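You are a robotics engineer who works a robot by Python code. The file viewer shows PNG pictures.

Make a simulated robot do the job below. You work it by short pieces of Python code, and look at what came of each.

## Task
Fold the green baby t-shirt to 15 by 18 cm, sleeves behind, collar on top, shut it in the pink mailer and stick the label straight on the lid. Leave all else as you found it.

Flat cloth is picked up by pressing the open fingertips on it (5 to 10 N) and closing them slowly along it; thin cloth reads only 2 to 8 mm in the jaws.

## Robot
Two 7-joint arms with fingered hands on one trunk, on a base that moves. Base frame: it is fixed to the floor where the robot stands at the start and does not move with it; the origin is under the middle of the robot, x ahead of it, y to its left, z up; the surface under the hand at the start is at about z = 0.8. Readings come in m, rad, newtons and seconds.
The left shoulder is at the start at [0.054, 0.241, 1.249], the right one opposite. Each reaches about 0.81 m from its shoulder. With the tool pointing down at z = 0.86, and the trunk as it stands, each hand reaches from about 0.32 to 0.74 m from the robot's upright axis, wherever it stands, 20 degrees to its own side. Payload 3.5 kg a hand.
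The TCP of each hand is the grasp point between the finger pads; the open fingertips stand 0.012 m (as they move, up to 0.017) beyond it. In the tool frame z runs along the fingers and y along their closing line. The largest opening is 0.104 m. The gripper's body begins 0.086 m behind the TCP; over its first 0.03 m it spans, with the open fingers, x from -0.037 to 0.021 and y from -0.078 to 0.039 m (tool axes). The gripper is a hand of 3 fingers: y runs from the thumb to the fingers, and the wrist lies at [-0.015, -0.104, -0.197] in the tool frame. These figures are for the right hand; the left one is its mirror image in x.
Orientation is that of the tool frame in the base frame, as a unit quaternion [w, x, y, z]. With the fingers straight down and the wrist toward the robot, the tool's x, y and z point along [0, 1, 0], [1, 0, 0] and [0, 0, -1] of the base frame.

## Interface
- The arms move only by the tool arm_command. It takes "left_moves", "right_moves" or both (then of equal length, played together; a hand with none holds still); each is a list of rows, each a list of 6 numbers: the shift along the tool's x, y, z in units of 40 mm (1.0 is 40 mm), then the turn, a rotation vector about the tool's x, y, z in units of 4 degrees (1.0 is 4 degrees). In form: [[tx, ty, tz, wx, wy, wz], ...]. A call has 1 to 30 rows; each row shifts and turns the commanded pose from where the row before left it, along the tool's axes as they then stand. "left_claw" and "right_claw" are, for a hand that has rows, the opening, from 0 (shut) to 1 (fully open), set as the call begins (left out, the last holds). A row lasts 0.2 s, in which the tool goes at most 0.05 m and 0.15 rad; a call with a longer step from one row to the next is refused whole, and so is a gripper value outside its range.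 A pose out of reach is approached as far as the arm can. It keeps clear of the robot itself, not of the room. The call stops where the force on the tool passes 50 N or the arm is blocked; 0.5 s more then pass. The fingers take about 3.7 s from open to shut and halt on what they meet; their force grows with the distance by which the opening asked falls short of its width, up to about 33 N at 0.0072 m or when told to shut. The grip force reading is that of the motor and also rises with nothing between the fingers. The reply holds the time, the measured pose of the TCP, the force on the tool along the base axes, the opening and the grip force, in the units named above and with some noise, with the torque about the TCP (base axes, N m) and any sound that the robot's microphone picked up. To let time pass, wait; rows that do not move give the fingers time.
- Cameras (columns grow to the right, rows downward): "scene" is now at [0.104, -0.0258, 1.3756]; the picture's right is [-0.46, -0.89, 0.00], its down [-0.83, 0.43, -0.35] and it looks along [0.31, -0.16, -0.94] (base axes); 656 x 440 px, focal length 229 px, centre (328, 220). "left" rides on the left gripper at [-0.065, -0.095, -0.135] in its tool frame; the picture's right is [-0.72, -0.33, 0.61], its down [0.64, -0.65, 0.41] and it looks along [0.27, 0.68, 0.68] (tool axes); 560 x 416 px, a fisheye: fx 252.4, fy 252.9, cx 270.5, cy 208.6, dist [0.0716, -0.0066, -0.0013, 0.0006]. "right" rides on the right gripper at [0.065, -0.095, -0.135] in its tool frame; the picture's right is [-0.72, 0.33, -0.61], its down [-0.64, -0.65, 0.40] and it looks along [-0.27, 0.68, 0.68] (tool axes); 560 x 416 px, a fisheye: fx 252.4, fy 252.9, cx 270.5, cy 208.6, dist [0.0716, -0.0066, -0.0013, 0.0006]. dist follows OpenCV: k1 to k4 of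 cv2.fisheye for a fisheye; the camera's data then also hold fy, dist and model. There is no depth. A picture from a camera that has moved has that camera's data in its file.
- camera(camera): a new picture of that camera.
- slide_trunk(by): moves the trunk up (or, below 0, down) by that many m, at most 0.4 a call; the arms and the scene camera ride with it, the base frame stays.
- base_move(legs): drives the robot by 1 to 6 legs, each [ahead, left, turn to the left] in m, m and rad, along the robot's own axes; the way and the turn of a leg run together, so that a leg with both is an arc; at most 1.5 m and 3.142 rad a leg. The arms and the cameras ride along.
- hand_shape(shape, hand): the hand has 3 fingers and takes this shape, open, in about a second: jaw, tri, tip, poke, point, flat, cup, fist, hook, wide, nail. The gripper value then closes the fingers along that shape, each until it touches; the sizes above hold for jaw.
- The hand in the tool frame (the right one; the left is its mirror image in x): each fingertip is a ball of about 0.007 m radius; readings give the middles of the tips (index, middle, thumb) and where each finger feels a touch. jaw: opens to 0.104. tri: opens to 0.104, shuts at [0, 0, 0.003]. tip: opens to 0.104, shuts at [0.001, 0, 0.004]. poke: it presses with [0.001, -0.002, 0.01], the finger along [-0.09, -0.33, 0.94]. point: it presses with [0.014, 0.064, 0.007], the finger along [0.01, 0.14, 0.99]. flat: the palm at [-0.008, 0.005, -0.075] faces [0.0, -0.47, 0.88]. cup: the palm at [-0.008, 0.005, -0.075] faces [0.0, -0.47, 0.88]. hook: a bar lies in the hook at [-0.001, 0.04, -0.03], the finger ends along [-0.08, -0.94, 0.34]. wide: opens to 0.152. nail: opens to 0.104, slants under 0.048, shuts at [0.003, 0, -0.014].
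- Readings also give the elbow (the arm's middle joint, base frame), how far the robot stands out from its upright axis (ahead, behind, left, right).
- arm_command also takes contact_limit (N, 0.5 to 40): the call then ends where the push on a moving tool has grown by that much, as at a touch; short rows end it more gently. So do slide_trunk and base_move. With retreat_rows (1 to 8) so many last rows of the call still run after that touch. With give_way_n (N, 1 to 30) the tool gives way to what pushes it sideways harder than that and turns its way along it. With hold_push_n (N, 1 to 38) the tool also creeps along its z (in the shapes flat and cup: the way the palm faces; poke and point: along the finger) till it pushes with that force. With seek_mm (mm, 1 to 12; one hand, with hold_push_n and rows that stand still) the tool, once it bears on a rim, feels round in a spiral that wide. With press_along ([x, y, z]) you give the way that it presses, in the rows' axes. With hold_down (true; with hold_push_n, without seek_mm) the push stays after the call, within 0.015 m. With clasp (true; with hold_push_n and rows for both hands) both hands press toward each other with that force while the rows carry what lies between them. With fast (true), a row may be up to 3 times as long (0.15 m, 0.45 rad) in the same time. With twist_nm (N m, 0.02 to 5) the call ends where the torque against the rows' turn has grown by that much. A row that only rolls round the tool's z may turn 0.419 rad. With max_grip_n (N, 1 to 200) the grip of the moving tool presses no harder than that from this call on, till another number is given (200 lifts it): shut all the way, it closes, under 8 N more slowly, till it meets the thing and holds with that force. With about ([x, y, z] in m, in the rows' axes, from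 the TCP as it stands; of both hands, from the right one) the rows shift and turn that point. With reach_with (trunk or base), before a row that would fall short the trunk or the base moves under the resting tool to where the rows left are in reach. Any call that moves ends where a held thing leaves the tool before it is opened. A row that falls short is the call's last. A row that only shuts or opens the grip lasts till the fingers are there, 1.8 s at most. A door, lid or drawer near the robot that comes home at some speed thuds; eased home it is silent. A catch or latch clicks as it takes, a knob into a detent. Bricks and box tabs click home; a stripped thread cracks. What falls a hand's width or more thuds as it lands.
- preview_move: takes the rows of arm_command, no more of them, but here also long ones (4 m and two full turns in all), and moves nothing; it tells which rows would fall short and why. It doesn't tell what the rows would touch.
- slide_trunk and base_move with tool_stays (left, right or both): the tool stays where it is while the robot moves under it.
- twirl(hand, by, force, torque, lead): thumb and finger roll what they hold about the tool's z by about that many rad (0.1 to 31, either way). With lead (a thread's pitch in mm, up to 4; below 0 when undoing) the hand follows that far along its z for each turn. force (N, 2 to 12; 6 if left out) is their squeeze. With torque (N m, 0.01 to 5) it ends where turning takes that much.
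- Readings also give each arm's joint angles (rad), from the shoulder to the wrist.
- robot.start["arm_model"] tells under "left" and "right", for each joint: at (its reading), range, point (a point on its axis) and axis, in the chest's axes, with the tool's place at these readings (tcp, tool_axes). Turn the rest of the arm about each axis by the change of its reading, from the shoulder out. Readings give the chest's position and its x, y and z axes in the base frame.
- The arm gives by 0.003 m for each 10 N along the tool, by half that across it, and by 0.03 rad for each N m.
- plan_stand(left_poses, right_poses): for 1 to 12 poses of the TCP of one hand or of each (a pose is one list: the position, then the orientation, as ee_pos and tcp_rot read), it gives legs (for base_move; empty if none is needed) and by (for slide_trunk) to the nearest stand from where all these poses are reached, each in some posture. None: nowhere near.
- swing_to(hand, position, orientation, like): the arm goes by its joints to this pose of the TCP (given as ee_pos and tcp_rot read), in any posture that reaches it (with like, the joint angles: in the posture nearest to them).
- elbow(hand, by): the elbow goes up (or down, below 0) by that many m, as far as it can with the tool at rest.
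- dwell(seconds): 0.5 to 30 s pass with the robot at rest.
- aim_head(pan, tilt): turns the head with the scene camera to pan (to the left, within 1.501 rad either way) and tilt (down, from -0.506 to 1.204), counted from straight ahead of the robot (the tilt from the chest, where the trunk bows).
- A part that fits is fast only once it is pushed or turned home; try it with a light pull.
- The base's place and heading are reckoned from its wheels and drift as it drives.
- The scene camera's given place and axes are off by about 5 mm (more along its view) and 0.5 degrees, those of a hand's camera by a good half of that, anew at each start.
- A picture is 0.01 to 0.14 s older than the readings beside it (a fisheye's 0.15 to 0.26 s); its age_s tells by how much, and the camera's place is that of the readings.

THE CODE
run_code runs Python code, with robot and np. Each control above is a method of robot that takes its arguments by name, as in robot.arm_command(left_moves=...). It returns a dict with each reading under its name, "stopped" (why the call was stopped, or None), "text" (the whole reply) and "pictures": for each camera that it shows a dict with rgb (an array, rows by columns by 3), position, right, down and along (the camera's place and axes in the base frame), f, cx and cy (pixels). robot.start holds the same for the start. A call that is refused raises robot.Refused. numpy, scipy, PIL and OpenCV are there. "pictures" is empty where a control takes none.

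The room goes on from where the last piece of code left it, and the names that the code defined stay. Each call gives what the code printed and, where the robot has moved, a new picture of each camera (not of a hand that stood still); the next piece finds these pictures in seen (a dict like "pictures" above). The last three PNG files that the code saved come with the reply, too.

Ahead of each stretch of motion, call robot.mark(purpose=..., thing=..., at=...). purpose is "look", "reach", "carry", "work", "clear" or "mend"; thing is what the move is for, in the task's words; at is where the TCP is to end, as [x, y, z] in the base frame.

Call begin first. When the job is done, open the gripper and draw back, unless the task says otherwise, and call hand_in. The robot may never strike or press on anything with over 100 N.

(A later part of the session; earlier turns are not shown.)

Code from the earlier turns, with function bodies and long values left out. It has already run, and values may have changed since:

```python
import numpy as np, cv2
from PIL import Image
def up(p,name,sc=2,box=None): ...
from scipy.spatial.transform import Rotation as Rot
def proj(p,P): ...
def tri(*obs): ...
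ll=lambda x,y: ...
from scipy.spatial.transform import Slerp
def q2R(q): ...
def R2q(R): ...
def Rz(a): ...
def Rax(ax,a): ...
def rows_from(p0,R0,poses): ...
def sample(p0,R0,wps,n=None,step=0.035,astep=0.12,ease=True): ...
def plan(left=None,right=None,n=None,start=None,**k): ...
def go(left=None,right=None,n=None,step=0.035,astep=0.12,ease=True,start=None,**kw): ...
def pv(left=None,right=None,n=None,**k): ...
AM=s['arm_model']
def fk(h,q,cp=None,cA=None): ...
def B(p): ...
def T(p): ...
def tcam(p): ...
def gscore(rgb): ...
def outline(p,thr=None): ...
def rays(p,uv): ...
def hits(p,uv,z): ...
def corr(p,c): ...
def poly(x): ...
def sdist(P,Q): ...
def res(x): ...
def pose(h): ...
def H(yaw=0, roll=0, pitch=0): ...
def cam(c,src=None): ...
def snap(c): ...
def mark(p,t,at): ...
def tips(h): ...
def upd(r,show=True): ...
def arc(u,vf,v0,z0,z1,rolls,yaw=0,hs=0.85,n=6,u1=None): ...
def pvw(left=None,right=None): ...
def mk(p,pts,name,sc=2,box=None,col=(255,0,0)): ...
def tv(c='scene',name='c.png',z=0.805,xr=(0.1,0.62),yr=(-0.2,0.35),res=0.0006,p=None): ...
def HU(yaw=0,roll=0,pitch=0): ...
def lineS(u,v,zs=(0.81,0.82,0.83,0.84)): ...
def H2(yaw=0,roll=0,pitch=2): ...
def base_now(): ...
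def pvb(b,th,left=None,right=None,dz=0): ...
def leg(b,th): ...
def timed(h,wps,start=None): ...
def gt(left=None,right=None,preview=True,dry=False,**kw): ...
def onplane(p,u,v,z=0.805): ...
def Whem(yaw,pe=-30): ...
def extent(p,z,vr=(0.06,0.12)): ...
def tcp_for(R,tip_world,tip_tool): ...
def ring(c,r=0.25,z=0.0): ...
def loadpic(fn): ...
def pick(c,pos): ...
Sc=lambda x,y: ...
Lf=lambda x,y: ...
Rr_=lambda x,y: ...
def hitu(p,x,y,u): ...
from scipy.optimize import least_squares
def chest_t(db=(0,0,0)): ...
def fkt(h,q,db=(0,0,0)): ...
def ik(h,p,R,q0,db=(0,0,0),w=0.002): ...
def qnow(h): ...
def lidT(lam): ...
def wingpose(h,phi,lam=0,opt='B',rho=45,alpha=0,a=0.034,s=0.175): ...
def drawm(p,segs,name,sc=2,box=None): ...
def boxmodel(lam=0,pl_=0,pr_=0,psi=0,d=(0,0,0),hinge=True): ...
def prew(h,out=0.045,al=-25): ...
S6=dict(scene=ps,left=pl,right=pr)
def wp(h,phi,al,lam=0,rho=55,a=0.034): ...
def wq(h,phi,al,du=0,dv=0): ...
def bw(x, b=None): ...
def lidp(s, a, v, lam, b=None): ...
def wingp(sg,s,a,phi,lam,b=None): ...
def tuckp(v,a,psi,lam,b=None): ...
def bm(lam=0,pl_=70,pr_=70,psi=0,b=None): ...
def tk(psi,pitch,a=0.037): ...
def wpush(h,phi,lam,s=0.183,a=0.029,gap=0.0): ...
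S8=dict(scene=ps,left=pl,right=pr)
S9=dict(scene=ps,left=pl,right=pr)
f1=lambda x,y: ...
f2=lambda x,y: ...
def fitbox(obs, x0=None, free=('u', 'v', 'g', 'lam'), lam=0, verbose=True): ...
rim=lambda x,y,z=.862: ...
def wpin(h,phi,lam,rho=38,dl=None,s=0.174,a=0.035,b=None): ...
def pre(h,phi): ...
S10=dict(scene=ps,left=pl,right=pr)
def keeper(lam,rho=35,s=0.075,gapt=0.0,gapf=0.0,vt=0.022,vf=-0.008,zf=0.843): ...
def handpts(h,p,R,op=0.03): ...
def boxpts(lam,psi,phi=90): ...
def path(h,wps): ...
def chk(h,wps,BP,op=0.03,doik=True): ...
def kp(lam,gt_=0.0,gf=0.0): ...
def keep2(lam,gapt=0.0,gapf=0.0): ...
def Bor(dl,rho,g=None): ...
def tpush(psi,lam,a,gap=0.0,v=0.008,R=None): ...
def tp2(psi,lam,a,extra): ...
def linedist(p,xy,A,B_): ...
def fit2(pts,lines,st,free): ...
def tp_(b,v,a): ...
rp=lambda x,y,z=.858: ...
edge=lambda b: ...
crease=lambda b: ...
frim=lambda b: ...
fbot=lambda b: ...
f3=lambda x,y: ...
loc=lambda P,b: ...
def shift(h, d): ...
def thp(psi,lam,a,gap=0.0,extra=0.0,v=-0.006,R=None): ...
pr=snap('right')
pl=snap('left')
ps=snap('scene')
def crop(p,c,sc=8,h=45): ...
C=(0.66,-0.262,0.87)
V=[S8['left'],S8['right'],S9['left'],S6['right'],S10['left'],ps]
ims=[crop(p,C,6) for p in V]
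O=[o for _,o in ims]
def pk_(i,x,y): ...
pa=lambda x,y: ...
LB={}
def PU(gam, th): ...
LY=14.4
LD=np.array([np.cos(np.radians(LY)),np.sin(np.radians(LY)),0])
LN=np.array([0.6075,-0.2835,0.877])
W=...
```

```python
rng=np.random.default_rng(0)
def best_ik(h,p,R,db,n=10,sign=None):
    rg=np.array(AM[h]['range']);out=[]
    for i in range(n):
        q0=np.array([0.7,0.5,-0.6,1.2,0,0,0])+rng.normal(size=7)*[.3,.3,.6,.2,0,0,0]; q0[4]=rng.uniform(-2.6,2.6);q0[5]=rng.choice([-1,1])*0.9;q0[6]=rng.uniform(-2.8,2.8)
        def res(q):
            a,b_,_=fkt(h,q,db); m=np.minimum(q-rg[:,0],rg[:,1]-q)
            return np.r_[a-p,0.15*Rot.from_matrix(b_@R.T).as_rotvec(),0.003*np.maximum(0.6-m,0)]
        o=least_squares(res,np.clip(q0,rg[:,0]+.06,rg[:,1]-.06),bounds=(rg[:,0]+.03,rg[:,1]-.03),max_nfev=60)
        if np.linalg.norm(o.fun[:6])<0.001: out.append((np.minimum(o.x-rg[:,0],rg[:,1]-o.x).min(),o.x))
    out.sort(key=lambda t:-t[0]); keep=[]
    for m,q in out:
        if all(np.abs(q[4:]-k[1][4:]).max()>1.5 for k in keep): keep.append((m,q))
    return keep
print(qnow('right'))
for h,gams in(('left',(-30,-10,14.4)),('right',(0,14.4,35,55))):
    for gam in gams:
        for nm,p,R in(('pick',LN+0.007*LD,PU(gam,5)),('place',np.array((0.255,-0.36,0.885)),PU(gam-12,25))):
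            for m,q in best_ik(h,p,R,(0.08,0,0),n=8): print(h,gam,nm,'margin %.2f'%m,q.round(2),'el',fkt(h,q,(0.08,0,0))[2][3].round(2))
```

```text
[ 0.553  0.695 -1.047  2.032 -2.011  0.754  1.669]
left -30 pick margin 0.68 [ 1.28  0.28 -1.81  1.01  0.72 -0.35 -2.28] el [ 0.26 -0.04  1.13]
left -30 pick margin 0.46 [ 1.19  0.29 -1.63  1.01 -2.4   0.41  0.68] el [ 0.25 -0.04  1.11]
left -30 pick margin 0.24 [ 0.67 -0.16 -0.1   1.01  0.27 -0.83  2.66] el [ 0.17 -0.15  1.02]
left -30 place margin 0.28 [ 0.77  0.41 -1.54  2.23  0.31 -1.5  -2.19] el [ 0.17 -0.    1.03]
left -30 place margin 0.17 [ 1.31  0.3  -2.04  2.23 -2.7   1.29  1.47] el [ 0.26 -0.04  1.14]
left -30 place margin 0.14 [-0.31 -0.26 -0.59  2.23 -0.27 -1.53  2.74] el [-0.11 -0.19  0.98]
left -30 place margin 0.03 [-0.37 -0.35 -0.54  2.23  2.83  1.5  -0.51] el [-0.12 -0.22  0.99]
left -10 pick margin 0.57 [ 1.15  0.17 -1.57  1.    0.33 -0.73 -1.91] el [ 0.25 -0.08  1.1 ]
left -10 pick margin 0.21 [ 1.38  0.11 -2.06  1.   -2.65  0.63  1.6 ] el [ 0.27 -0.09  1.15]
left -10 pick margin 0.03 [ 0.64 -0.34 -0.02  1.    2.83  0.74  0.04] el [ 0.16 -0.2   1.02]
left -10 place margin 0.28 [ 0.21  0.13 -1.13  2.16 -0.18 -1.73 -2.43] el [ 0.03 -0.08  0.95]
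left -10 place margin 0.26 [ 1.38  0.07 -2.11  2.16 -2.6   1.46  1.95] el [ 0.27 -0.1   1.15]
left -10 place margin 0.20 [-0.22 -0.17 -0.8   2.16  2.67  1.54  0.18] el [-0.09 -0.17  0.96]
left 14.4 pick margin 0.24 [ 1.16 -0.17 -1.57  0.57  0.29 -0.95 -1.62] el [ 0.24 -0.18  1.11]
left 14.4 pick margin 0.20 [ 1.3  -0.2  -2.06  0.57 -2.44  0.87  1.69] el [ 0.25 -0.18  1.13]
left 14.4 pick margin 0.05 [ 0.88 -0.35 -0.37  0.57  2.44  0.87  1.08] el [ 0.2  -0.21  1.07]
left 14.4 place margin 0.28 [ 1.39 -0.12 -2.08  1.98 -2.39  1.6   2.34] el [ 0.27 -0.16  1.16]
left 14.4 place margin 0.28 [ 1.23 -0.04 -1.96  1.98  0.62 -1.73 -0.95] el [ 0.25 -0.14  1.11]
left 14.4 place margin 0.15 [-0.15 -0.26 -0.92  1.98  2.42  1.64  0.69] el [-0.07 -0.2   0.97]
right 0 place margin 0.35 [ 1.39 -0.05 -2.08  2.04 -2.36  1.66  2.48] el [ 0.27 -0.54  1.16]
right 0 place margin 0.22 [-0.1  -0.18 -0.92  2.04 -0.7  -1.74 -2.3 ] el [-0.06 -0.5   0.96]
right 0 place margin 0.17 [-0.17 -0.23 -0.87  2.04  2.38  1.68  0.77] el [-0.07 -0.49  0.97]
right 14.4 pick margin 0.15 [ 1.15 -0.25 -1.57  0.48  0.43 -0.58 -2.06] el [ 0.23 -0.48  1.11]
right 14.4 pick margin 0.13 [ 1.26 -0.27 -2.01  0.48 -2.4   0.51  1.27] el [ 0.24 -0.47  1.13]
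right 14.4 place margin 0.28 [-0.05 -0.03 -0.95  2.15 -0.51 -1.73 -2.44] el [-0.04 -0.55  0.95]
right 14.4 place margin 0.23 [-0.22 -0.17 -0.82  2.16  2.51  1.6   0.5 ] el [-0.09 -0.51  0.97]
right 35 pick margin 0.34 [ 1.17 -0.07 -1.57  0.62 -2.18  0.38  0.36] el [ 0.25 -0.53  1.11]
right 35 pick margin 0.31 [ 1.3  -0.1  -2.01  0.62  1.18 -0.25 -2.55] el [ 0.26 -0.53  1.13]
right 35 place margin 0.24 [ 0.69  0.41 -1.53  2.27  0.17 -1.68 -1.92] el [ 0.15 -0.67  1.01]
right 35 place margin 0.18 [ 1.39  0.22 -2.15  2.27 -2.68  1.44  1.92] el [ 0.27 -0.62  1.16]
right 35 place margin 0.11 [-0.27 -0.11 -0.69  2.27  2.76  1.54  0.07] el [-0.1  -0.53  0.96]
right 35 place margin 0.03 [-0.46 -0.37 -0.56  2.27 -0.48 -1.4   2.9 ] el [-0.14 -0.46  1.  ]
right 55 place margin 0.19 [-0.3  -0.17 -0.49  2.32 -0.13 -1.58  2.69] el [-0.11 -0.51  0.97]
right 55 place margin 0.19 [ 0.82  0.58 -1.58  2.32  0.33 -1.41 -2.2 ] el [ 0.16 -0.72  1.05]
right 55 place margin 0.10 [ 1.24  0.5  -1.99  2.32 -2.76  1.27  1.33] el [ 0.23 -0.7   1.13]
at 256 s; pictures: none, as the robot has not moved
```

```python
def RWpath(gam,db):
    p0,R0=pose('right'); s_=Slerp([0,1],Rot.from_matrix([R0,PU(gam,8)])); gd=np.array([np.cos(np.radians(gam)),np.sin(np.radians(gam)),0]); db=np.array(db)
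    return [(p0+db+[0,0,0.08],R0),((0.40,-0.37,0.97),s_(0.5).as_matrix()),((0.50,-0.34,0.93),s_(0.9).as_matrix()),(LN-0.04*gd,PU(gam,6)),(LN+0.007*LD,PU(gam,6)),(LN-0.06*LD+[0,0,0.04],PU(gam,8)),((0.40,-0.34,0.94),PU(gam-8,15)),((0.255,-0.36,0.92),PU(gam-12,22)),((0.255,-0.36,0.885),PU(gam-12,25)),((0.22,-0.36,0.89),PU(gam-12,25))]
b0=base_now()[0]
for db in((0.09,0,0),(0.08,0.10,0),(0.10,0.16,0)):
    for gam in(20,32):
        W=RWpath(gam,db);print('gam',gam)
        r=pvb(b0[:2]+db[:2],0,right=W)
        q=qnow('right')
        for i,(p,R) in enumerate(W):
            q,e=ik('right',np.array(p),R,q,db=db)
            if i in(4,8): print('    err %.3f'%e,q.round(2),'el',fkt('right',q,db)[2][3].round(2))
```

```text
gam 20
[-0.059 -0.337] 0 0 right hand would fall short: row 8, 9, 10 (row 8: the arm would meet the robot's body; short by 0.062 m and 0.07 rad; the last pose is in reach with the trunk moved by 0.15 m; with reach_with the robot looks for a place from which the rows are in reach)
    err 0.000 [ 1.17 -0.12 -1.63  0.7  -2.64  0.6   1.04] el [ 0.25 -0.51  1.11]
    err 0.000 [ 0.99  0.24 -1.82  2.21 -2.81  1.8   1.8 ] el [ 0.22 -0.62  1.06]
gam 32
[-0.059 -0.337] 0 0 right hand would fall short: row 8, 9, 10 (row 8: the arm would meet the robot's body; short by 0.051 m and 0.052 rad; the last pose is in reach with the trunk moved by 0.15 m; with reach_with the robot looks for a place from which the rows are in reach)
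    err 0.000 [ 1.14 -0.03 -1.51  0.74 -2.43  0.48  0.58] el [ 0.25 -0.54  1.1 ]
    err 0.000 [ 1.07  0.32 -1.89  2.28 -2.81  1.65  1.67] el [ 0.23 -0.65  1.08]
gam 20
[-0.069 -0.237] 0 0 right hand would fall short: row 8, 10 (row 8: the arm would meet the robot's body; short by 0.011 m and 0.017 rad; the last pose is in reach with the trunk moved by 0.1 m; with reach_with the robot looks for a place from which the rows are in reach)
    err 0.000 [ 1.1   0.19 -1.44  1.   -2.68  0.63  0.88] el [ 0.24 -0.51  1.09]
    err 0.000 [ 1.3   0.52 -2.14  2.42 -2.81  1.56  1.99] el [ 0.23 -0.61  1.14]
gam 32
[-0.069 -0.237] 0 0 right hand would fall short: row 8, 10 (row 8: joint 4, 5 at its end (1 is at the shoulder); short by 0.022 m and 0.017 rad; the last pose is in reach with the trunk moved by 0.05 m; with reach_with the robot looks for a place from which the rows are in reach)
    err 0.000 [ 1.08  0.24 -1.36  0.97 -2.34  0.5   0.35] el [ 0.24 -0.53  1.09]
    err 0.004 [ 1.6   0.41 -2.44  2.45 -2.81  1.31  2.09] el [ 0.26 -0.58  1.21]
gam 20
[-0.049 -0.177] 0 0 right hand would fall short: row 8, 9, 10 (row 8: joint 4, 5 at its end (1 is at the shoulder); short by 0.067 m and 0.07 rad; the last pose is in reach with the trunk moved by 0.05 m; with reach_with the robot looks for a place from which the rows are in reach)
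    err 0.000 [ 0.97  0.39 -1.27  1.23 -2.71  0.68  0.76] el [ 0.23 -0.51  1.07]
    err 0.020 [ 1.56  0.41 -2.52  2.46 -2.81  1.47  2.32] el [ 0.28 -0.53  1.2 ]
gam 32
[-0.049 -0.177] 0 0 right hand would fall short: row 8, 9, 10 (row 8: joint 4, 5 at its end (1 is at the shoulder); short by 0.07 m and 0.07 rad; the last pose is in reach with the trunk moved by 0.05 m; with reach_with the robot looks for a place from which the rows are in reach)
    err 0.000 [ 0.98  0.44 -1.24  1.18 -2.35  0.55  0.28] el [ 0.23 -0.52  1.08]
    err 0.027 [-0.26  0.69 -0.42  2.46 -2.81  1.32  0.4 ] el [-0.06 -0.6   1.02]
at 256 s; pictures: scene
```

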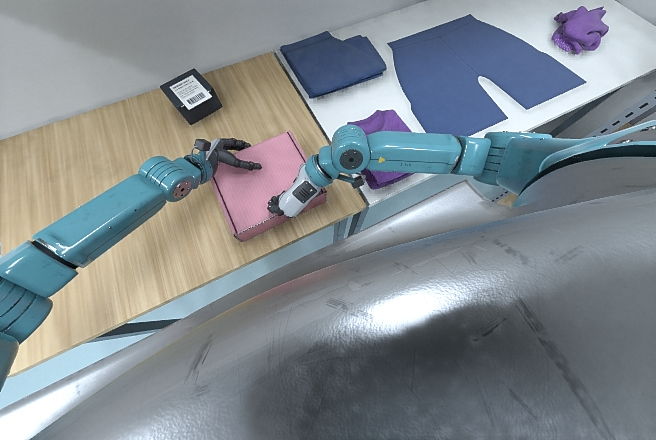

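```python
for db in((0.03,0.10,0),(0.045,0.08,0),(0.02,0.14,0)):
    for gam in(20,28):
        W=RWpath(gam,db);print('gam',gam)
        r=pvb(b0[:2]+db[:2],0,right=W)
        q=qnow('right')
        for i,(p,R) in enumerate(W):
            q,e=ik('right',np.array(p),R,q,db=db)
            if i in(4,8): print('    err %.3f'%e,q.round(2),'el',fkt('right',q,db)[2][3].round(2))
```

```text
gam 20
[-0.119 -0.237] 0 0 every row is in reach
    err 0.000 [ 1.15 -0.07 -1.28  0.41 -2.34  0.42  0.34] el [ 0.2  -0.43  1.11]
    err 0.000 [ 0.98  0.66 -1.68  2.31 -2.81  1.54  1.55] el [ 0.13 -0.64  1.09]
gam 28
[-0.119 -0.237] 0 0 every row is in reach
    err 0.000 [ 1.14 -0.06 -1.15  0.35 -2.03  0.41 -0.19] el [ 0.2  -0.44  1.11]
    err 0.000 [ 0.96  0.74 -1.65  2.33 -2.81  1.44  1.39] el [ 0.12 -0.66  1.09]
gam 20
[-0.104 -0.257] 0 0 right hand would fall short: row 10 (row 10: the arm would meet the robot's body; short by 0.006 m and 0.0 rad; the last pose is in reach with the trunk moved by 0.05 m; with reach_with the robot looks for a place from which the rows are in reach)
    err 0.000 [ 1.14 -0.03 -1.38  0.58 -2.49  0.48  0.6 ] el [ 0.21 -0.46  1.1 ]
    err 0.000 [ 1.03  0.57 -1.77  2.31 -2.81  1.6   1.65] el [ 0.16 -0.64  1.09]
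gam 28
[-0.104 -0.257] 0 0 every row is in reach
    err 0.000 [ 1.13  0.01 -1.32  0.57 -2.21  0.43  0.19] el [ 0.21 -0.47  1.1 ]
    err 0.000 [ 1.08  0.64 -1.81  2.34 -2.81  1.48  1.54] el [ 0.16 -0.66  1.1 ]
gam 20
[-0.129 -0.197] 0 0 every row is in reach
    err 0.000 [ 1.14 -0.   -1.19  0.42 -2.24  0.42  0.15] el [ 0.19 -0.41  1.11]
    err 0.000 [ 0.92  0.82 -1.59  2.33 -2.81  1.45  1.44] el [ 0.09 -0.64  1.1 ]
gam 28
[-0.129 -0.197] 0 0 every row is in reach
    err 0.001 [ 1.14 -0.03 -1.    0.28 -1.91  0.43 -0.47] el [ 0.19 -0.41  1.11]
    err 0.000 [ 0.67  0.87 -1.31  2.34 -2.81  1.39  1.13] el [ 0.05 -0.65  1.07]
at 256 s; pictures: scene
```

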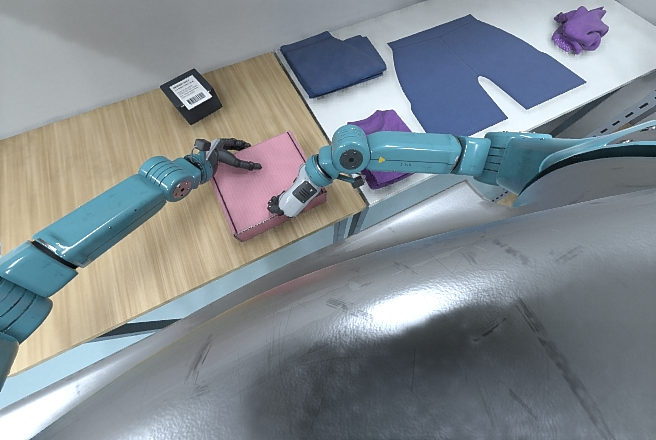

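```python
GAM=22
pL,RL=pose('left');pR,RR=pose('right')
HW=H(-62,0,25); sL=Slerp([0,1],Rot.from_matrix([RL,HW])); sR=Slerp([0,1],Rot.from_matrix([RR,PU(GAM,8)]))
print(np.degrees(Rot.from_matrix(RL.T@HW).magnitude()),np.degrees(Rot.from_matrix(RR.T@PU(GAM,8)).magnitude()))
mark('clear','pink mailer',(0.27,-0.44,0.975))
LW=[(2,pL+[0.004,0.004,0.022],RL),(7,(0.36,-0.29,0.95),sL(0.42).as_matrix()),(14,(0.30,-0.22,0.975),HW)]
RW=[(2,pR+[0,0,0.025],RR),(14,(0.31,-0.44,0.965),sR(0.62).as_matrix())]
chk('left',LW,boxpts(90,90),op=0.076,doik=False)
r=gt(left=LW,right=RW,left_claw=0.4,right_claw=0.24)
ps=snap('scene'); pl=snap('left'); pr=snap('right')
up(ps,'a.png',8,(200,115,345,250))
```

```text
85.78493185195137 92.78642614154211
1 [ 0.383 -0.347  0.866] box 0.005 (0) low 0.838 
2 [ 0.385 -0.344  0.88 ] box 0.003 (1) low 0.852 
3 [ 0.383 -0.339  0.894] box 0.014 (1) low 0.869 
4 [ 0.379 -0.328  0.911] box 0.033 (1) low 0.890 
5 [ 0.373 -0.315  0.927] box 0.052 (1) low 0.910 
6 [ 0.366 -0.302  0.941] box 0.070 (1) low 0.928 
7 [ 0.36 -0.29  0.95] box 0.077 (2) low 0.933 
8 [ 0.352 -0.278  0.956] box 0.079 (2) low 0.936 
9 [ 0.342 -0.265  0.961] box 0.082 (2) low 0.939 
10 [ 0.33  -0.252  0.966] box 0.083 (2) low 0.941 
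11 [ 0.319 -0.24   0.969] box 0.087 (2) low 0.943 
12 [ 0.309 -0.23   0.972] box 0.093 (2) low 0.945 
13 [ 0.303 -0.223  0.974] box 0.097 (2) low 0.946 
14 [ 0.3   -0.22   0.975] box 0.100 (2) low 0.946 
t 259.1 stopped None
  left [ 0.301 -0.219  0.974] z [ 0.2  -0.38 -0.91] y [ 0.43 -0.8   0.43] F [-0.3 -1.1  0.6] w 0.0405 g 0.1 el [0.089 0.141 1.249]
  right [ 0.311 -0.44   0.964] z [ 0.88  0.26 -0.41] y [-0.48  0.37 -0.79] F [ 0.2 -3.  -3.6] w 0.0244 g 0.0 el [ 0.082 -0.774  1.103]
at 259 s; pictures: scene, right, left, a.png
```

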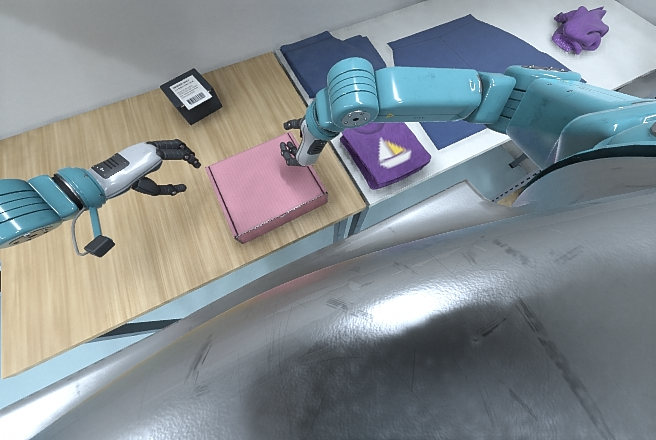

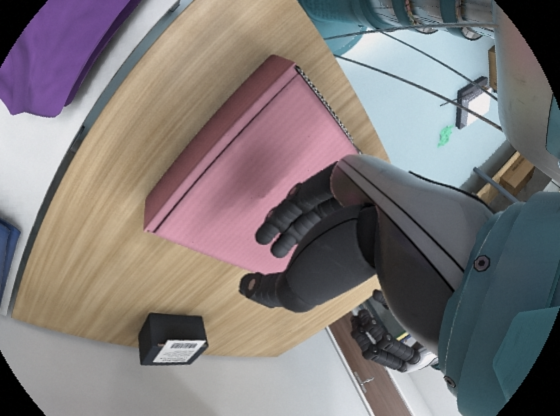

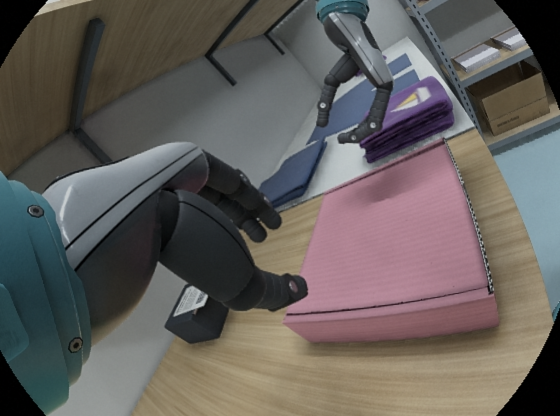

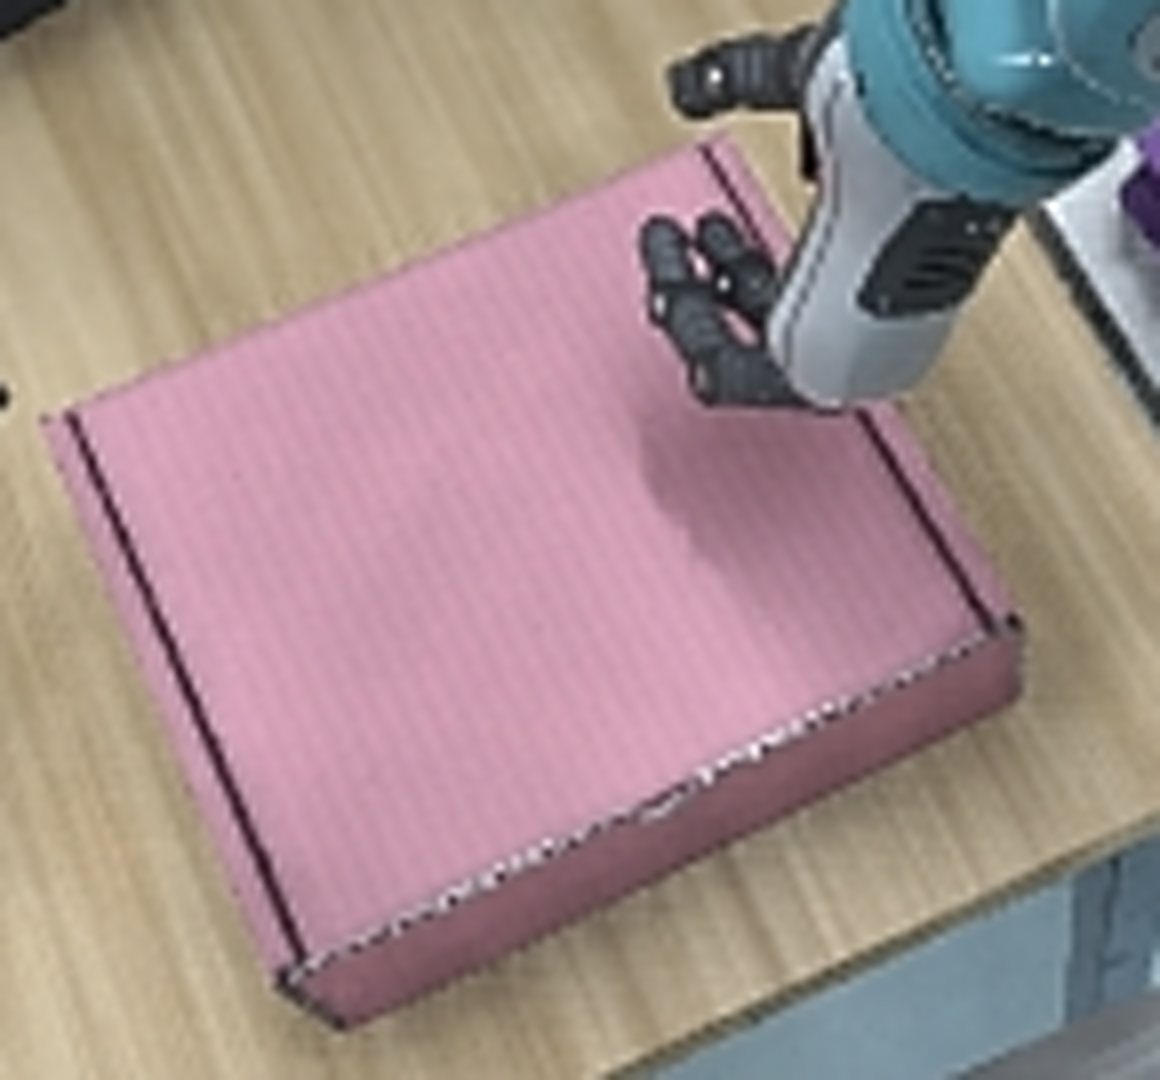

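```python
S13=dict(scene=ps,left=pl,right=pr)
gd=np.array([np.cos(np.radians(GAM)),np.sin(np.radians(GAM)),0])
mark('reach','label',LN-0.035*gd)
r=upd(robot.base_move(legs=[leg((-0.110,-0.228),0)]));print(base_now())
pR,RR=pose('right'); sR=Slerp([0,1],Rot.from_matrix([RR,PU(GAM,6)]))
RW=[(4,(0.46,-0.33,0.955),sR(0.6).as_matrix()),(7,(0.545,-0.308,0.915),PU(GAM,6)),(10,LN-0.035*gd+[0,0,0.002],PU(GAM,6))]
chk('right',RW,boxpts(90,90),op=0.024)
r=gt(right=RW)
ps=snap('scene'); pl=snap('left'); pr=snap('right')
def labm(c=None,yaw=None,tilt=0):
    c=LN if c is None else c; yaw=LY if yaw is None else yaw; R=Rz(yaw)@Rax([0,1,0],tilt)
    return [[c+R@np.array(x) for x in((0,.0378,0),(0.114,.0378,0),(0.114,-.0378,0),(0,-.0378,0),(0,.0378,0))]]
drawm(pr,labm(),'c.png',2);drawm(pl,labm()+bm(90,90,90,90)[:2],'b.png',2);drawm(ps,labm()+bm(90,90,90,90)[:2],'a.png',4,(140,30,420,260))
```

```text
t 260.6 stopped None
  left [ 0.341 -0.11   0.974] z [ 0.2  -0.38 -0.91] y [ 0.43 -0.8   0.42] F [ 0.  -0.9  0.5] w 0.0405 g 0.2 el [0.128 0.25  1.25 ]
  right [ 0.35  -0.33   0.964] z [ 0.87  0.26 -0.41] y [-0.48  0.37 -0.79] F [ 0.2 -3.  -3.6] w 0.0244 g 0.1 el [ 0.122 -0.666  1.103]
(array([-0.112, -0.227,  0.   ]), -0.04650784014550169)
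1 [ 0.362 -0.33   0.964] box 0.075 (4) low 0.932 err 0.000 [ 0.94  0.77 -1.2   2.18 -2.43  1.17  1.31] el [ 0.13 -0.66  1.1 ]
2 [ 0.391 -0.33   0.962] box 0.069 (4) low 0.926 err 0.000 [ 0.97  0.73 -1.22  2.09 -2.46  1.14  1.22] el [ 0.14 -0.65  1.1 ]
3 [ 0.427 -0.33   0.959] box 0.062 (4) low 0.919 err 0.000 [ 1.01  0.69 -1.25  1.97 -2.49  1.08  1.12] el [ 0.15 -0.64  1.11]
4 [ 0.46  -0.33   0.955] box 0.054 (4) low 0.912 err 0.000 [ 1.04  0.64 -1.27  1.84 -2.52  1.02  1.03] el [ 0.16 -0.63  1.11]
5 [ 0.491 -0.325  0.946] box 0.054 (4) low 0.900 err 0.000 [ 1.06  0.58 -1.3   1.7  -2.56  0.95  0.95] el [ 0.17 -0.61  1.1 ]
6 [ 0.523 -0.316  0.93 ] box 0.045 (6) low 0.883 err 0.000 [ 1.07  0.49 -1.33  1.52 -2.61  0.86  0.88] el [ 0.18 -0.59  1.1 ]
7 [ 0.545 -0.308  0.915] box 0.047 (6) low 0.865 err 0.000 [ 1.07  0.42 -1.36  1.37 -2.67  0.77  0.83] el [ 0.18 -0.57  1.1 ]
8 [ 0.559 -0.303  0.9  ] box 0.054 (6) low 0.851 err 0.000 [ 1.07  0.36 -1.37  1.24 -2.65  0.7   0.8 ] el [ 0.19 -0.55  1.09]
9 [ 0.571 -0.298  0.886] box 0.063 (6) low 0.836 err 0.000 [ 1.08  0.3  -1.38  1.11 -2.63  0.63  0.77] el [ 0.19 -0.53  1.09]
10 [ 0.575 -0.297  0.879] box 0.063 (9) low 0.829 err 0.000 [ 1.08  0.27 -1.39  1.05 -2.62  0.6   0.75] el [ 0.19 -0.52  1.09]
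t 263.0 stopped None
  left [ 0.34  -0.11   0.975] z [ 0.2  -0.38 -0.91] y [ 0.43 -0.8   0.42] F [-0.6 -0.5  0.7] w 0.0405 g 0.0 el [0.128 0.25  1.25 ]
  right [ 0.575 -0.297  0.879] z [ 0.92  0.37 -0.1 ] y [-0.1  -0.04 -0.99] F [-0.1 -3.6 -3.8] w 0.0244 g 0.0 el [ 0.192 -0.524  1.087]
at 263 s; pictures: scene, right, left, c.png, b.png, a.png
```

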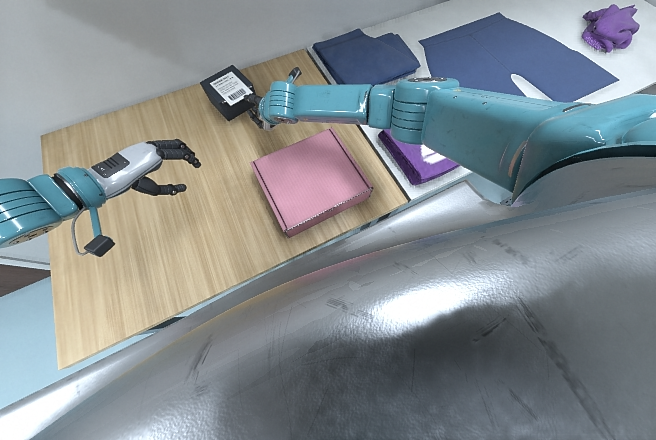

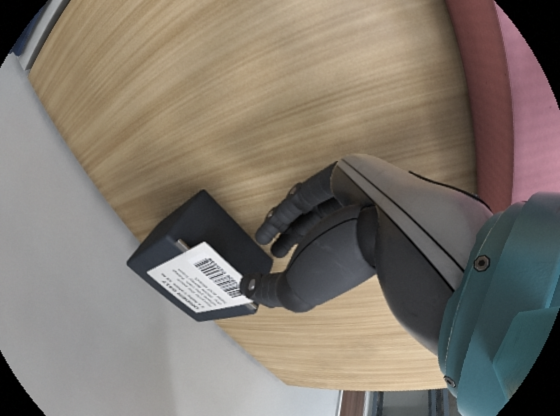

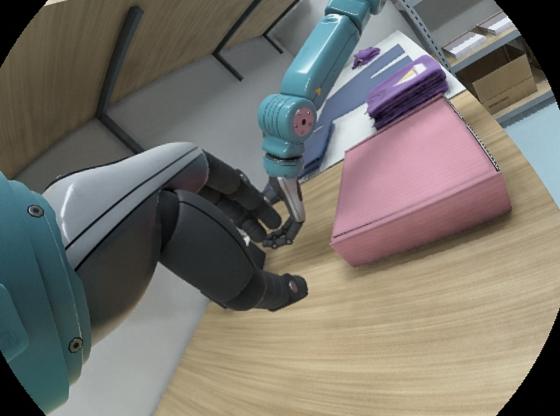

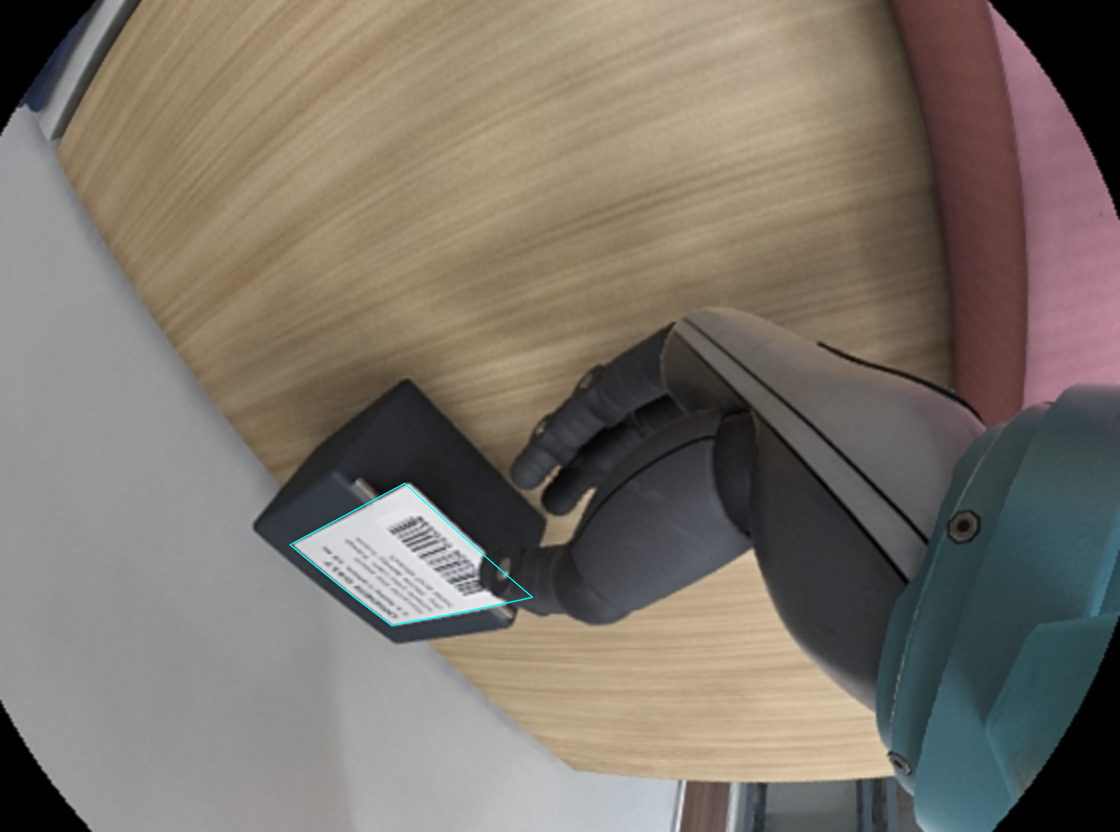

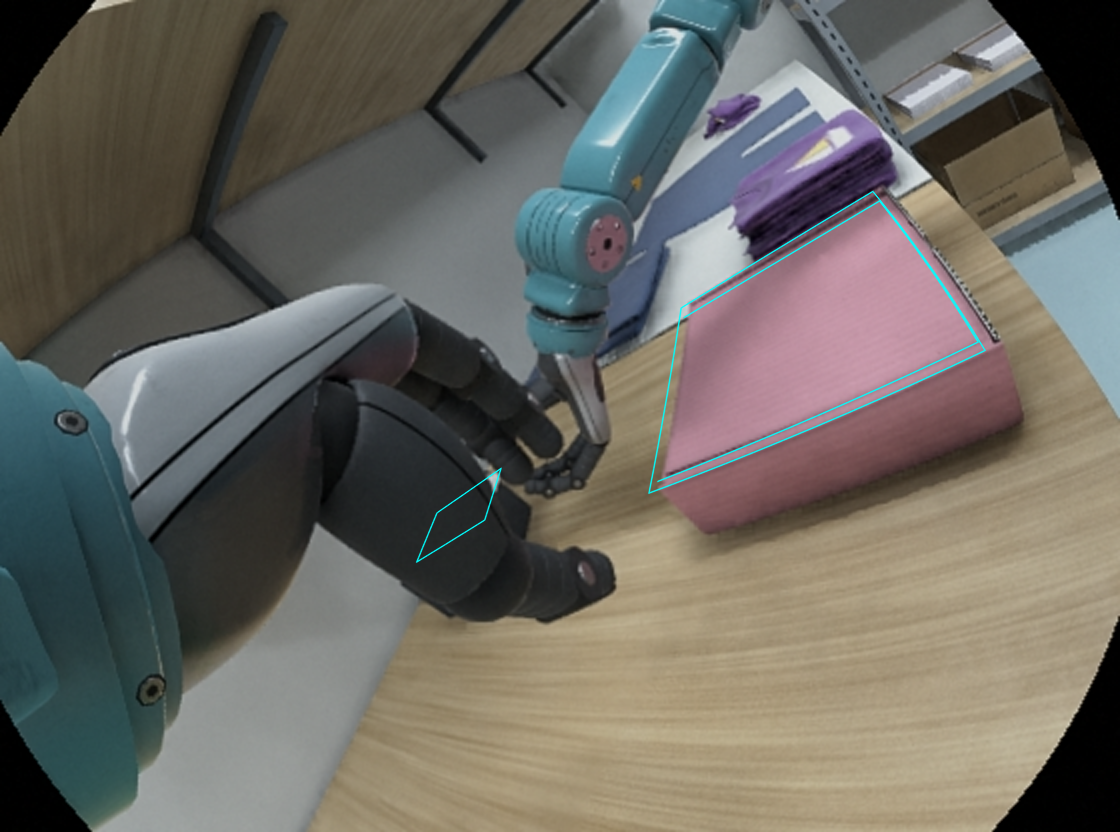

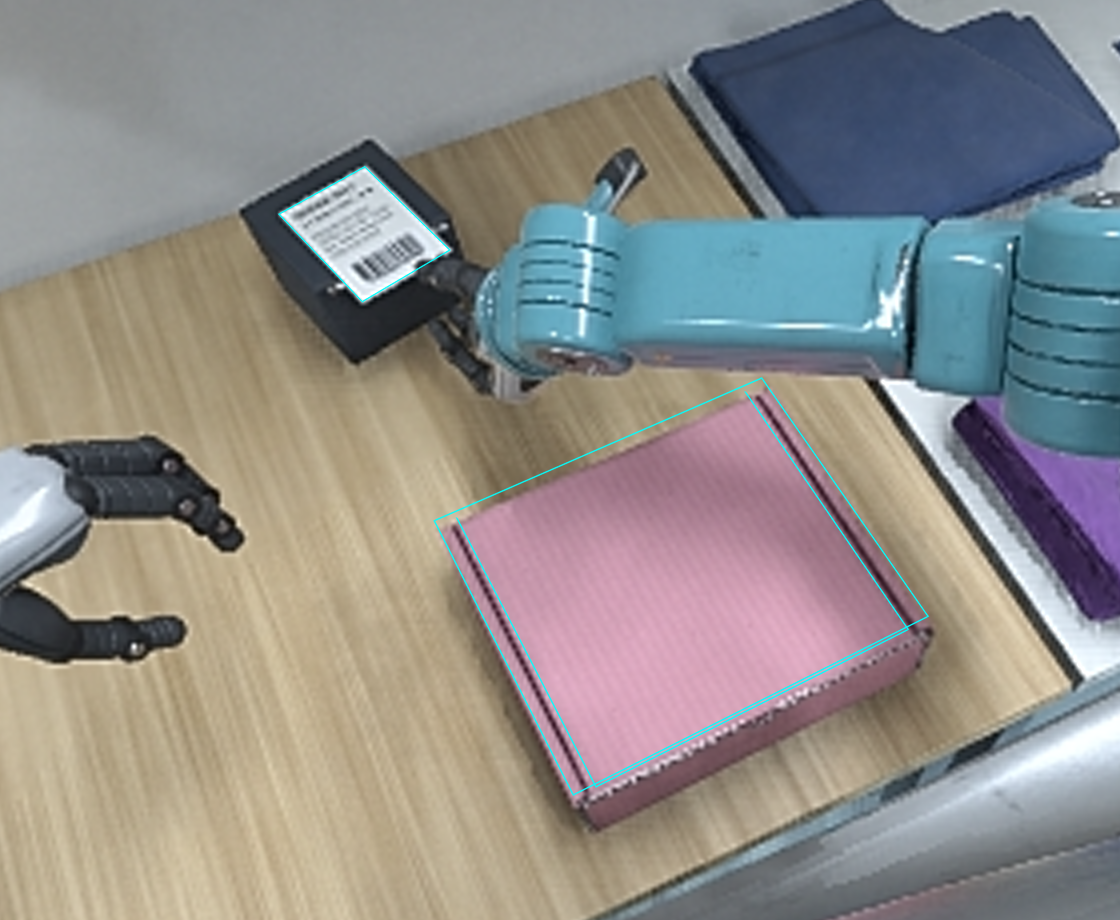

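```python
PG=LN+0.0075*LD+np.array([0,0,0.0008])
mark('reach','label',PG)
r=gt(right=[(4,PG,PU(GAM,6))],right_claw=0.15)
r=gt(right=[(4,None,None)],right_claw=0,max_grip_n=7)
pr=snap('right');up(pr,'c.png',5,(110,170,330,340));print(tips('right'),r.get('right_fingertips'))
```

```text
t 264.2 stopped None
  left [ 0.34  -0.11   0.975] z [ 0.2  -0.38 -0.91] y [ 0.43 -0.8   0.42] F [-0.4 -0.8  0.5] w 0.0405 g 0.0 el [0.128 0.25  1.25 ]
  right [ 0.615 -0.282  0.877] z [ 0.92  0.37 -0.11] y [-0.1  -0.04 -0.99] F [-0.3 -3.5 -3.7] w 0.0154 g 0.1 el [ 0.208 -0.46   1.104]
t 265.5 stopped None
  left [ 0.34  -0.11   0.975] z [ 0.2  -0.38 -0.91] y [ 0.43 -0.8   0.42] F [ 0.1 -1.   1.2] w 0.0405 g 0.0 el [0.128 0.25  1.25 ]
  right [ 0.615 -0.282  0.878] z [ 0.92  0.37 -0.1 ] y [-0.09 -0.04 -0.99] F [ 0.3 -3.1 -2.6] w 0.0 g 6.7 el [ 0.208 -0.46   1.104]
   left_mean force [-0.35, -0.84, 0.81]
   right_mean force [-1.16, -3.14, -3.61]
   right_touch [[0.0055, 0.0021, 0.0039], [-0.0105, -0.0003, 0.0028], [-0.0002, 0.0, 0.0042]]
[[ 0.62  -0.286  0.872]
 [ 0.613 -0.271  0.872]
 [ 0.619 -0.28   0.884]] [[0.0058, 0.0061, 0.0029], [-0.0108, 0.0056, 0.0025], [-0.0001, -0.006, 0.0032]]
at 266 s; pictures: scene, right, c.png
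```

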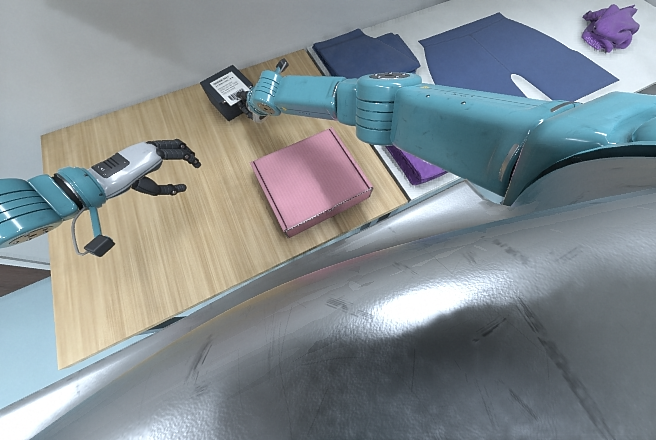

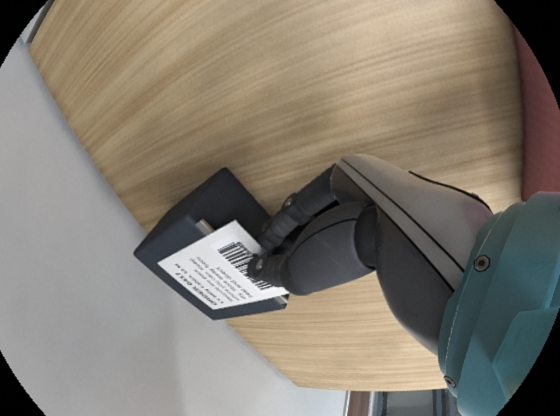

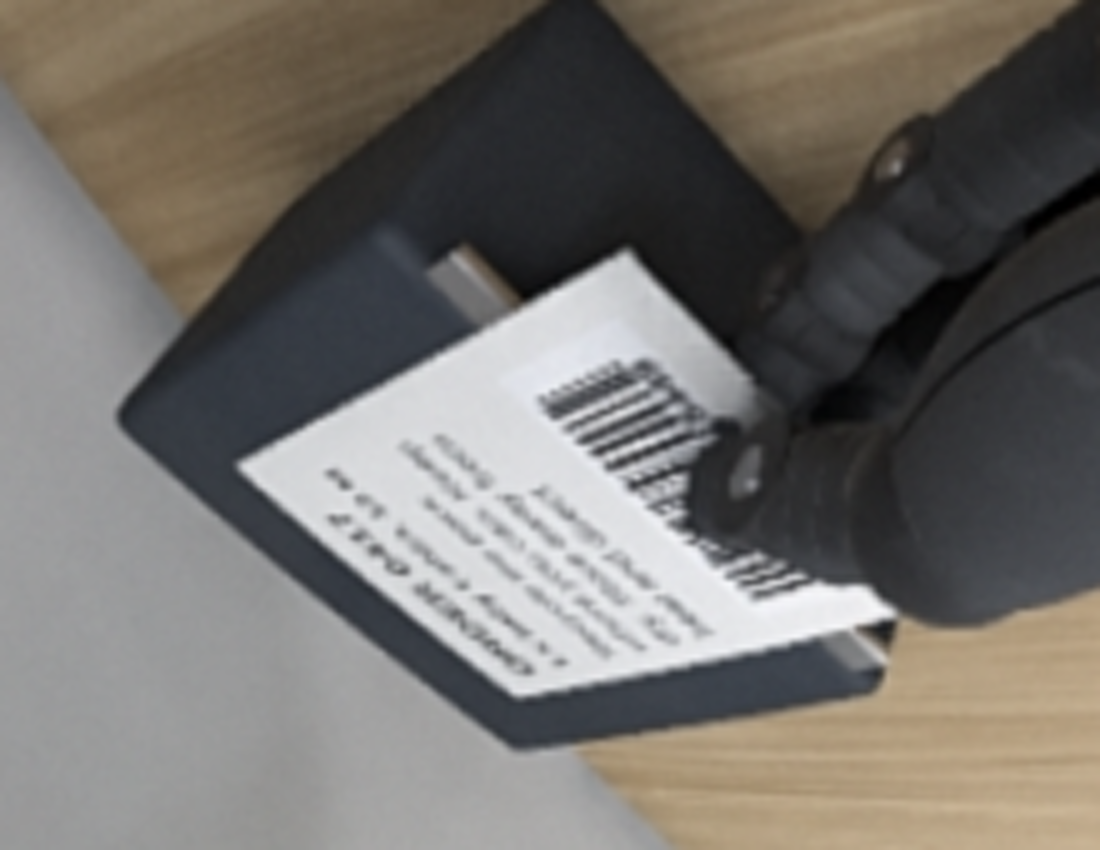

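```python
mark('carry','label',PG+[0,0,0.03])
r=gt(right=[(7,PG+0.001*LD+[0,0,0.03],PU(GAM,12))],contact_limit=5)
pr=snap('right');ps=snap('scene');up(pr,'c.png',5,(110,150,330,340));up(ps,'a.png',8,(190,50,300,140));print(tips('right'),r.get('right_fingertips'))
```

```text
t 267.5 stopped None
  left [ 0.34  -0.11   0.975] z [ 0.2  -0.38 -0.91] y [ 0.43 -0.8   0.42] F [-0.2 -1.   1. ] w 0.0405 g 0.0 el [0.128 0.25  1.25 ]
  right [ 0.615 -0.281  0.907] z [ 0.91  0.37 -0.21] y [-0.19 -0.07 -0.98] F [-0.2 -3.  -3.7] w 0.0 g 7.1 el [ 0.219 -0.469  1.125]
   right_touch [[0.0054, 0.001, 0.0044], [-0.0107, 0.0, 0.003], [-0.0007, -0.0003, 0.003]]
[[ 0.62  -0.286  0.9  ]
 [ 0.613 -0.271  0.901]
 [ 0.619 -0.28   0.91 ]] [[0.006, 0.006, 0.0035], [-0.0108, 0.0056, 0.0025], [-0.0002, -0.0046, 0.0034]]
at 268 s; pictures: scene, right, c.png, a.png
```

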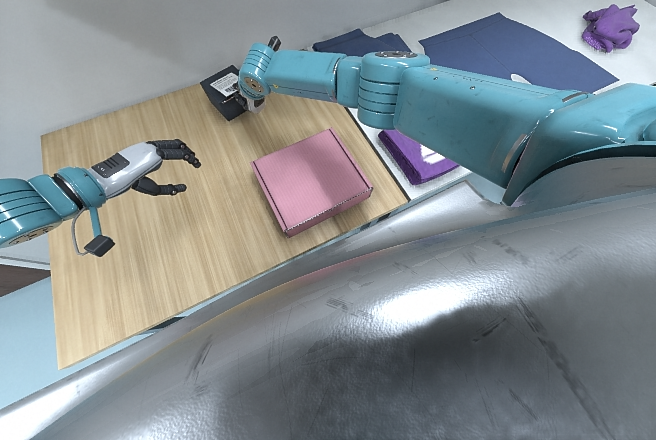

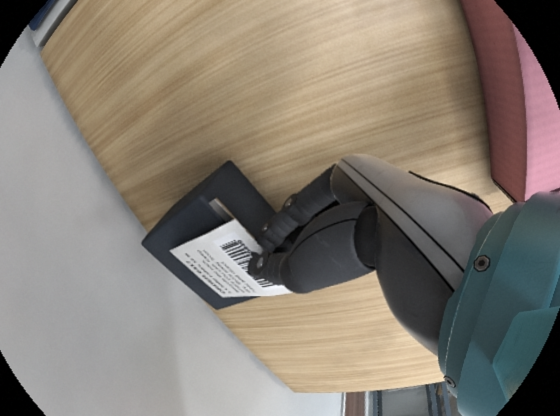

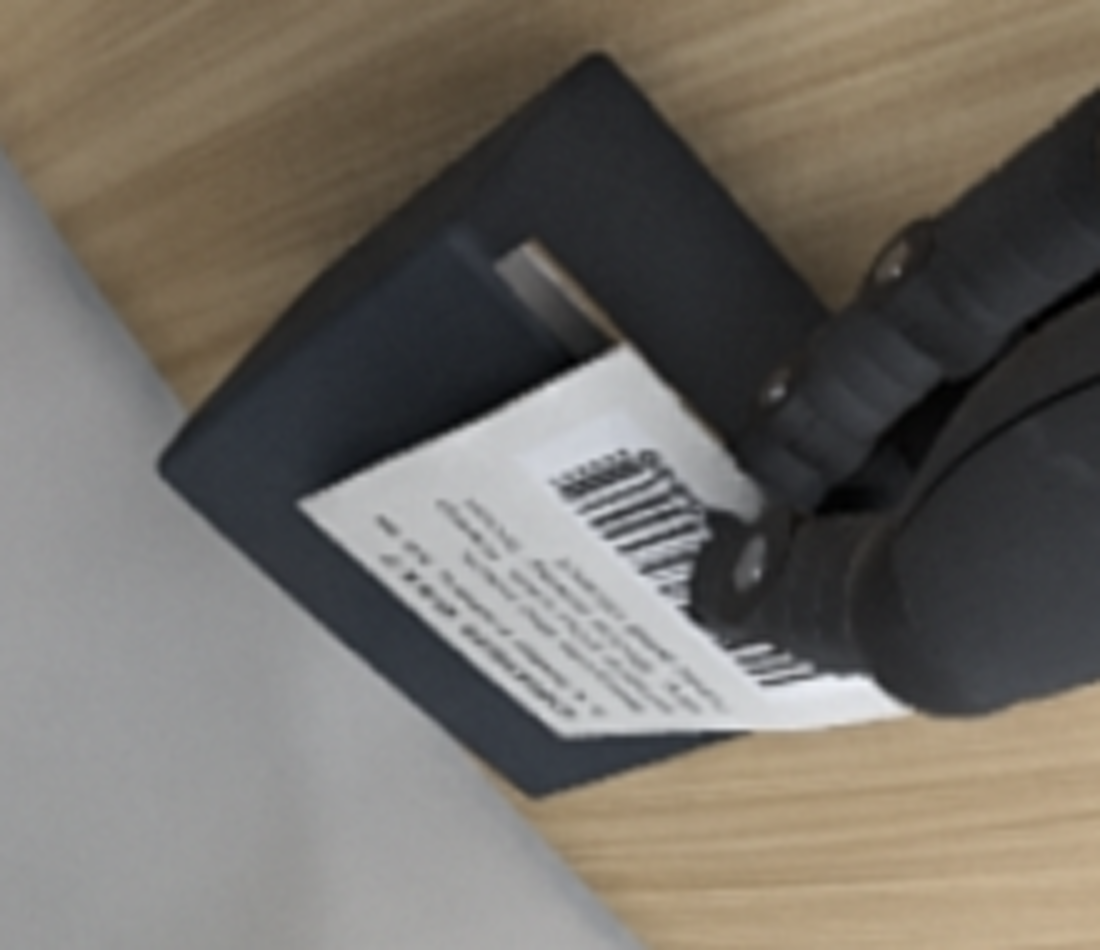

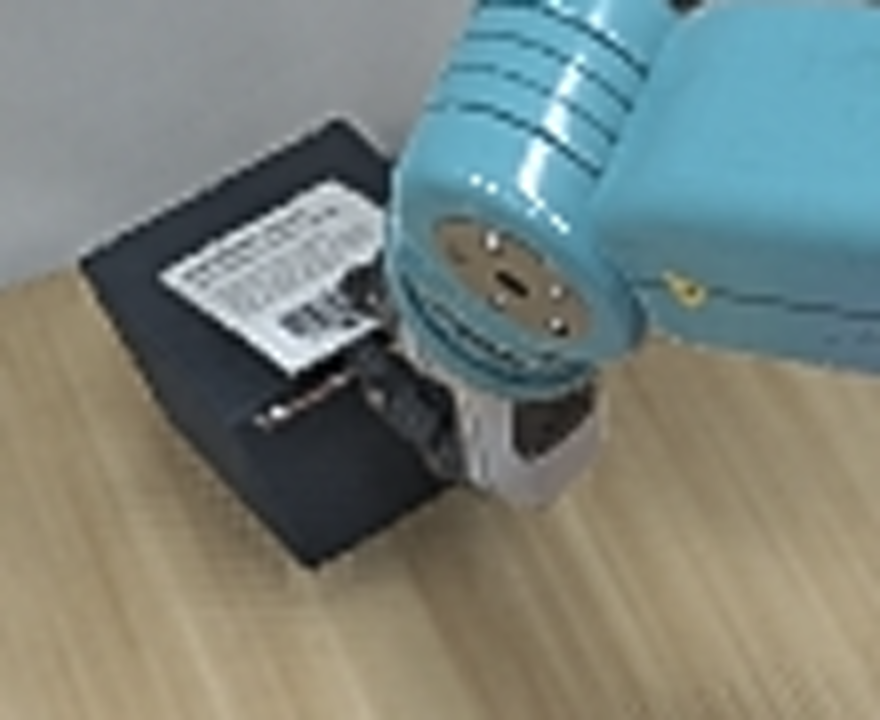

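```python
mark('carry','label',(0.50,-0.315,0.965))
r=gt(right=[(5,PG+0.0*LD+[0,0,0.062],PU(GAM,13)),(8,PG-0.02*LD+[0,0,0.082],PU(GAM,13))],contact_limit=5)
pr=snap('right');ps=snap('scene');pl=snap('left');up(pr,'c.png',5,(110,150,330,340));up(pl,'b.png',4,(180,100,380,300));print(tips('right'),r.get('right_fingertips'))
```

```text
t 270.5 stopped None
  left [ 0.34  -0.11   0.975] z [ 0.2  -0.38 -0.91] y [ 0.43 -0.8   0.42] F [-0.2 -0.8  0.7] w 0.0405 g 0.0 el [0.128 0.25  1.25 ]
  right [ 0.596 -0.287  0.96 ] z [ 0.9   0.37 -0.23] y [-0.21 -0.09 -0.97] F [ 0.1 -2.6 -3.8] w 0.0 g 7.7 el [ 0.224 -0.516  1.147]
   right_touch [[0.006, 0.0018, 0.0029], [-0.0095, 0.0004, 0.003], [0.0004, -0.0003, 0.0027]]
[[ 0.6   -0.292  0.954]
 [ 0.593 -0.277  0.954]
 [ 0.6   -0.285  0.965]] [[0.0058, 0.0054, 0.0033], [-0.0104, 0.0059, 0.0029], [0.0005, -0.006, 0.0036]]
at 271 s; pictures: scene, right, c.png, b.png
```

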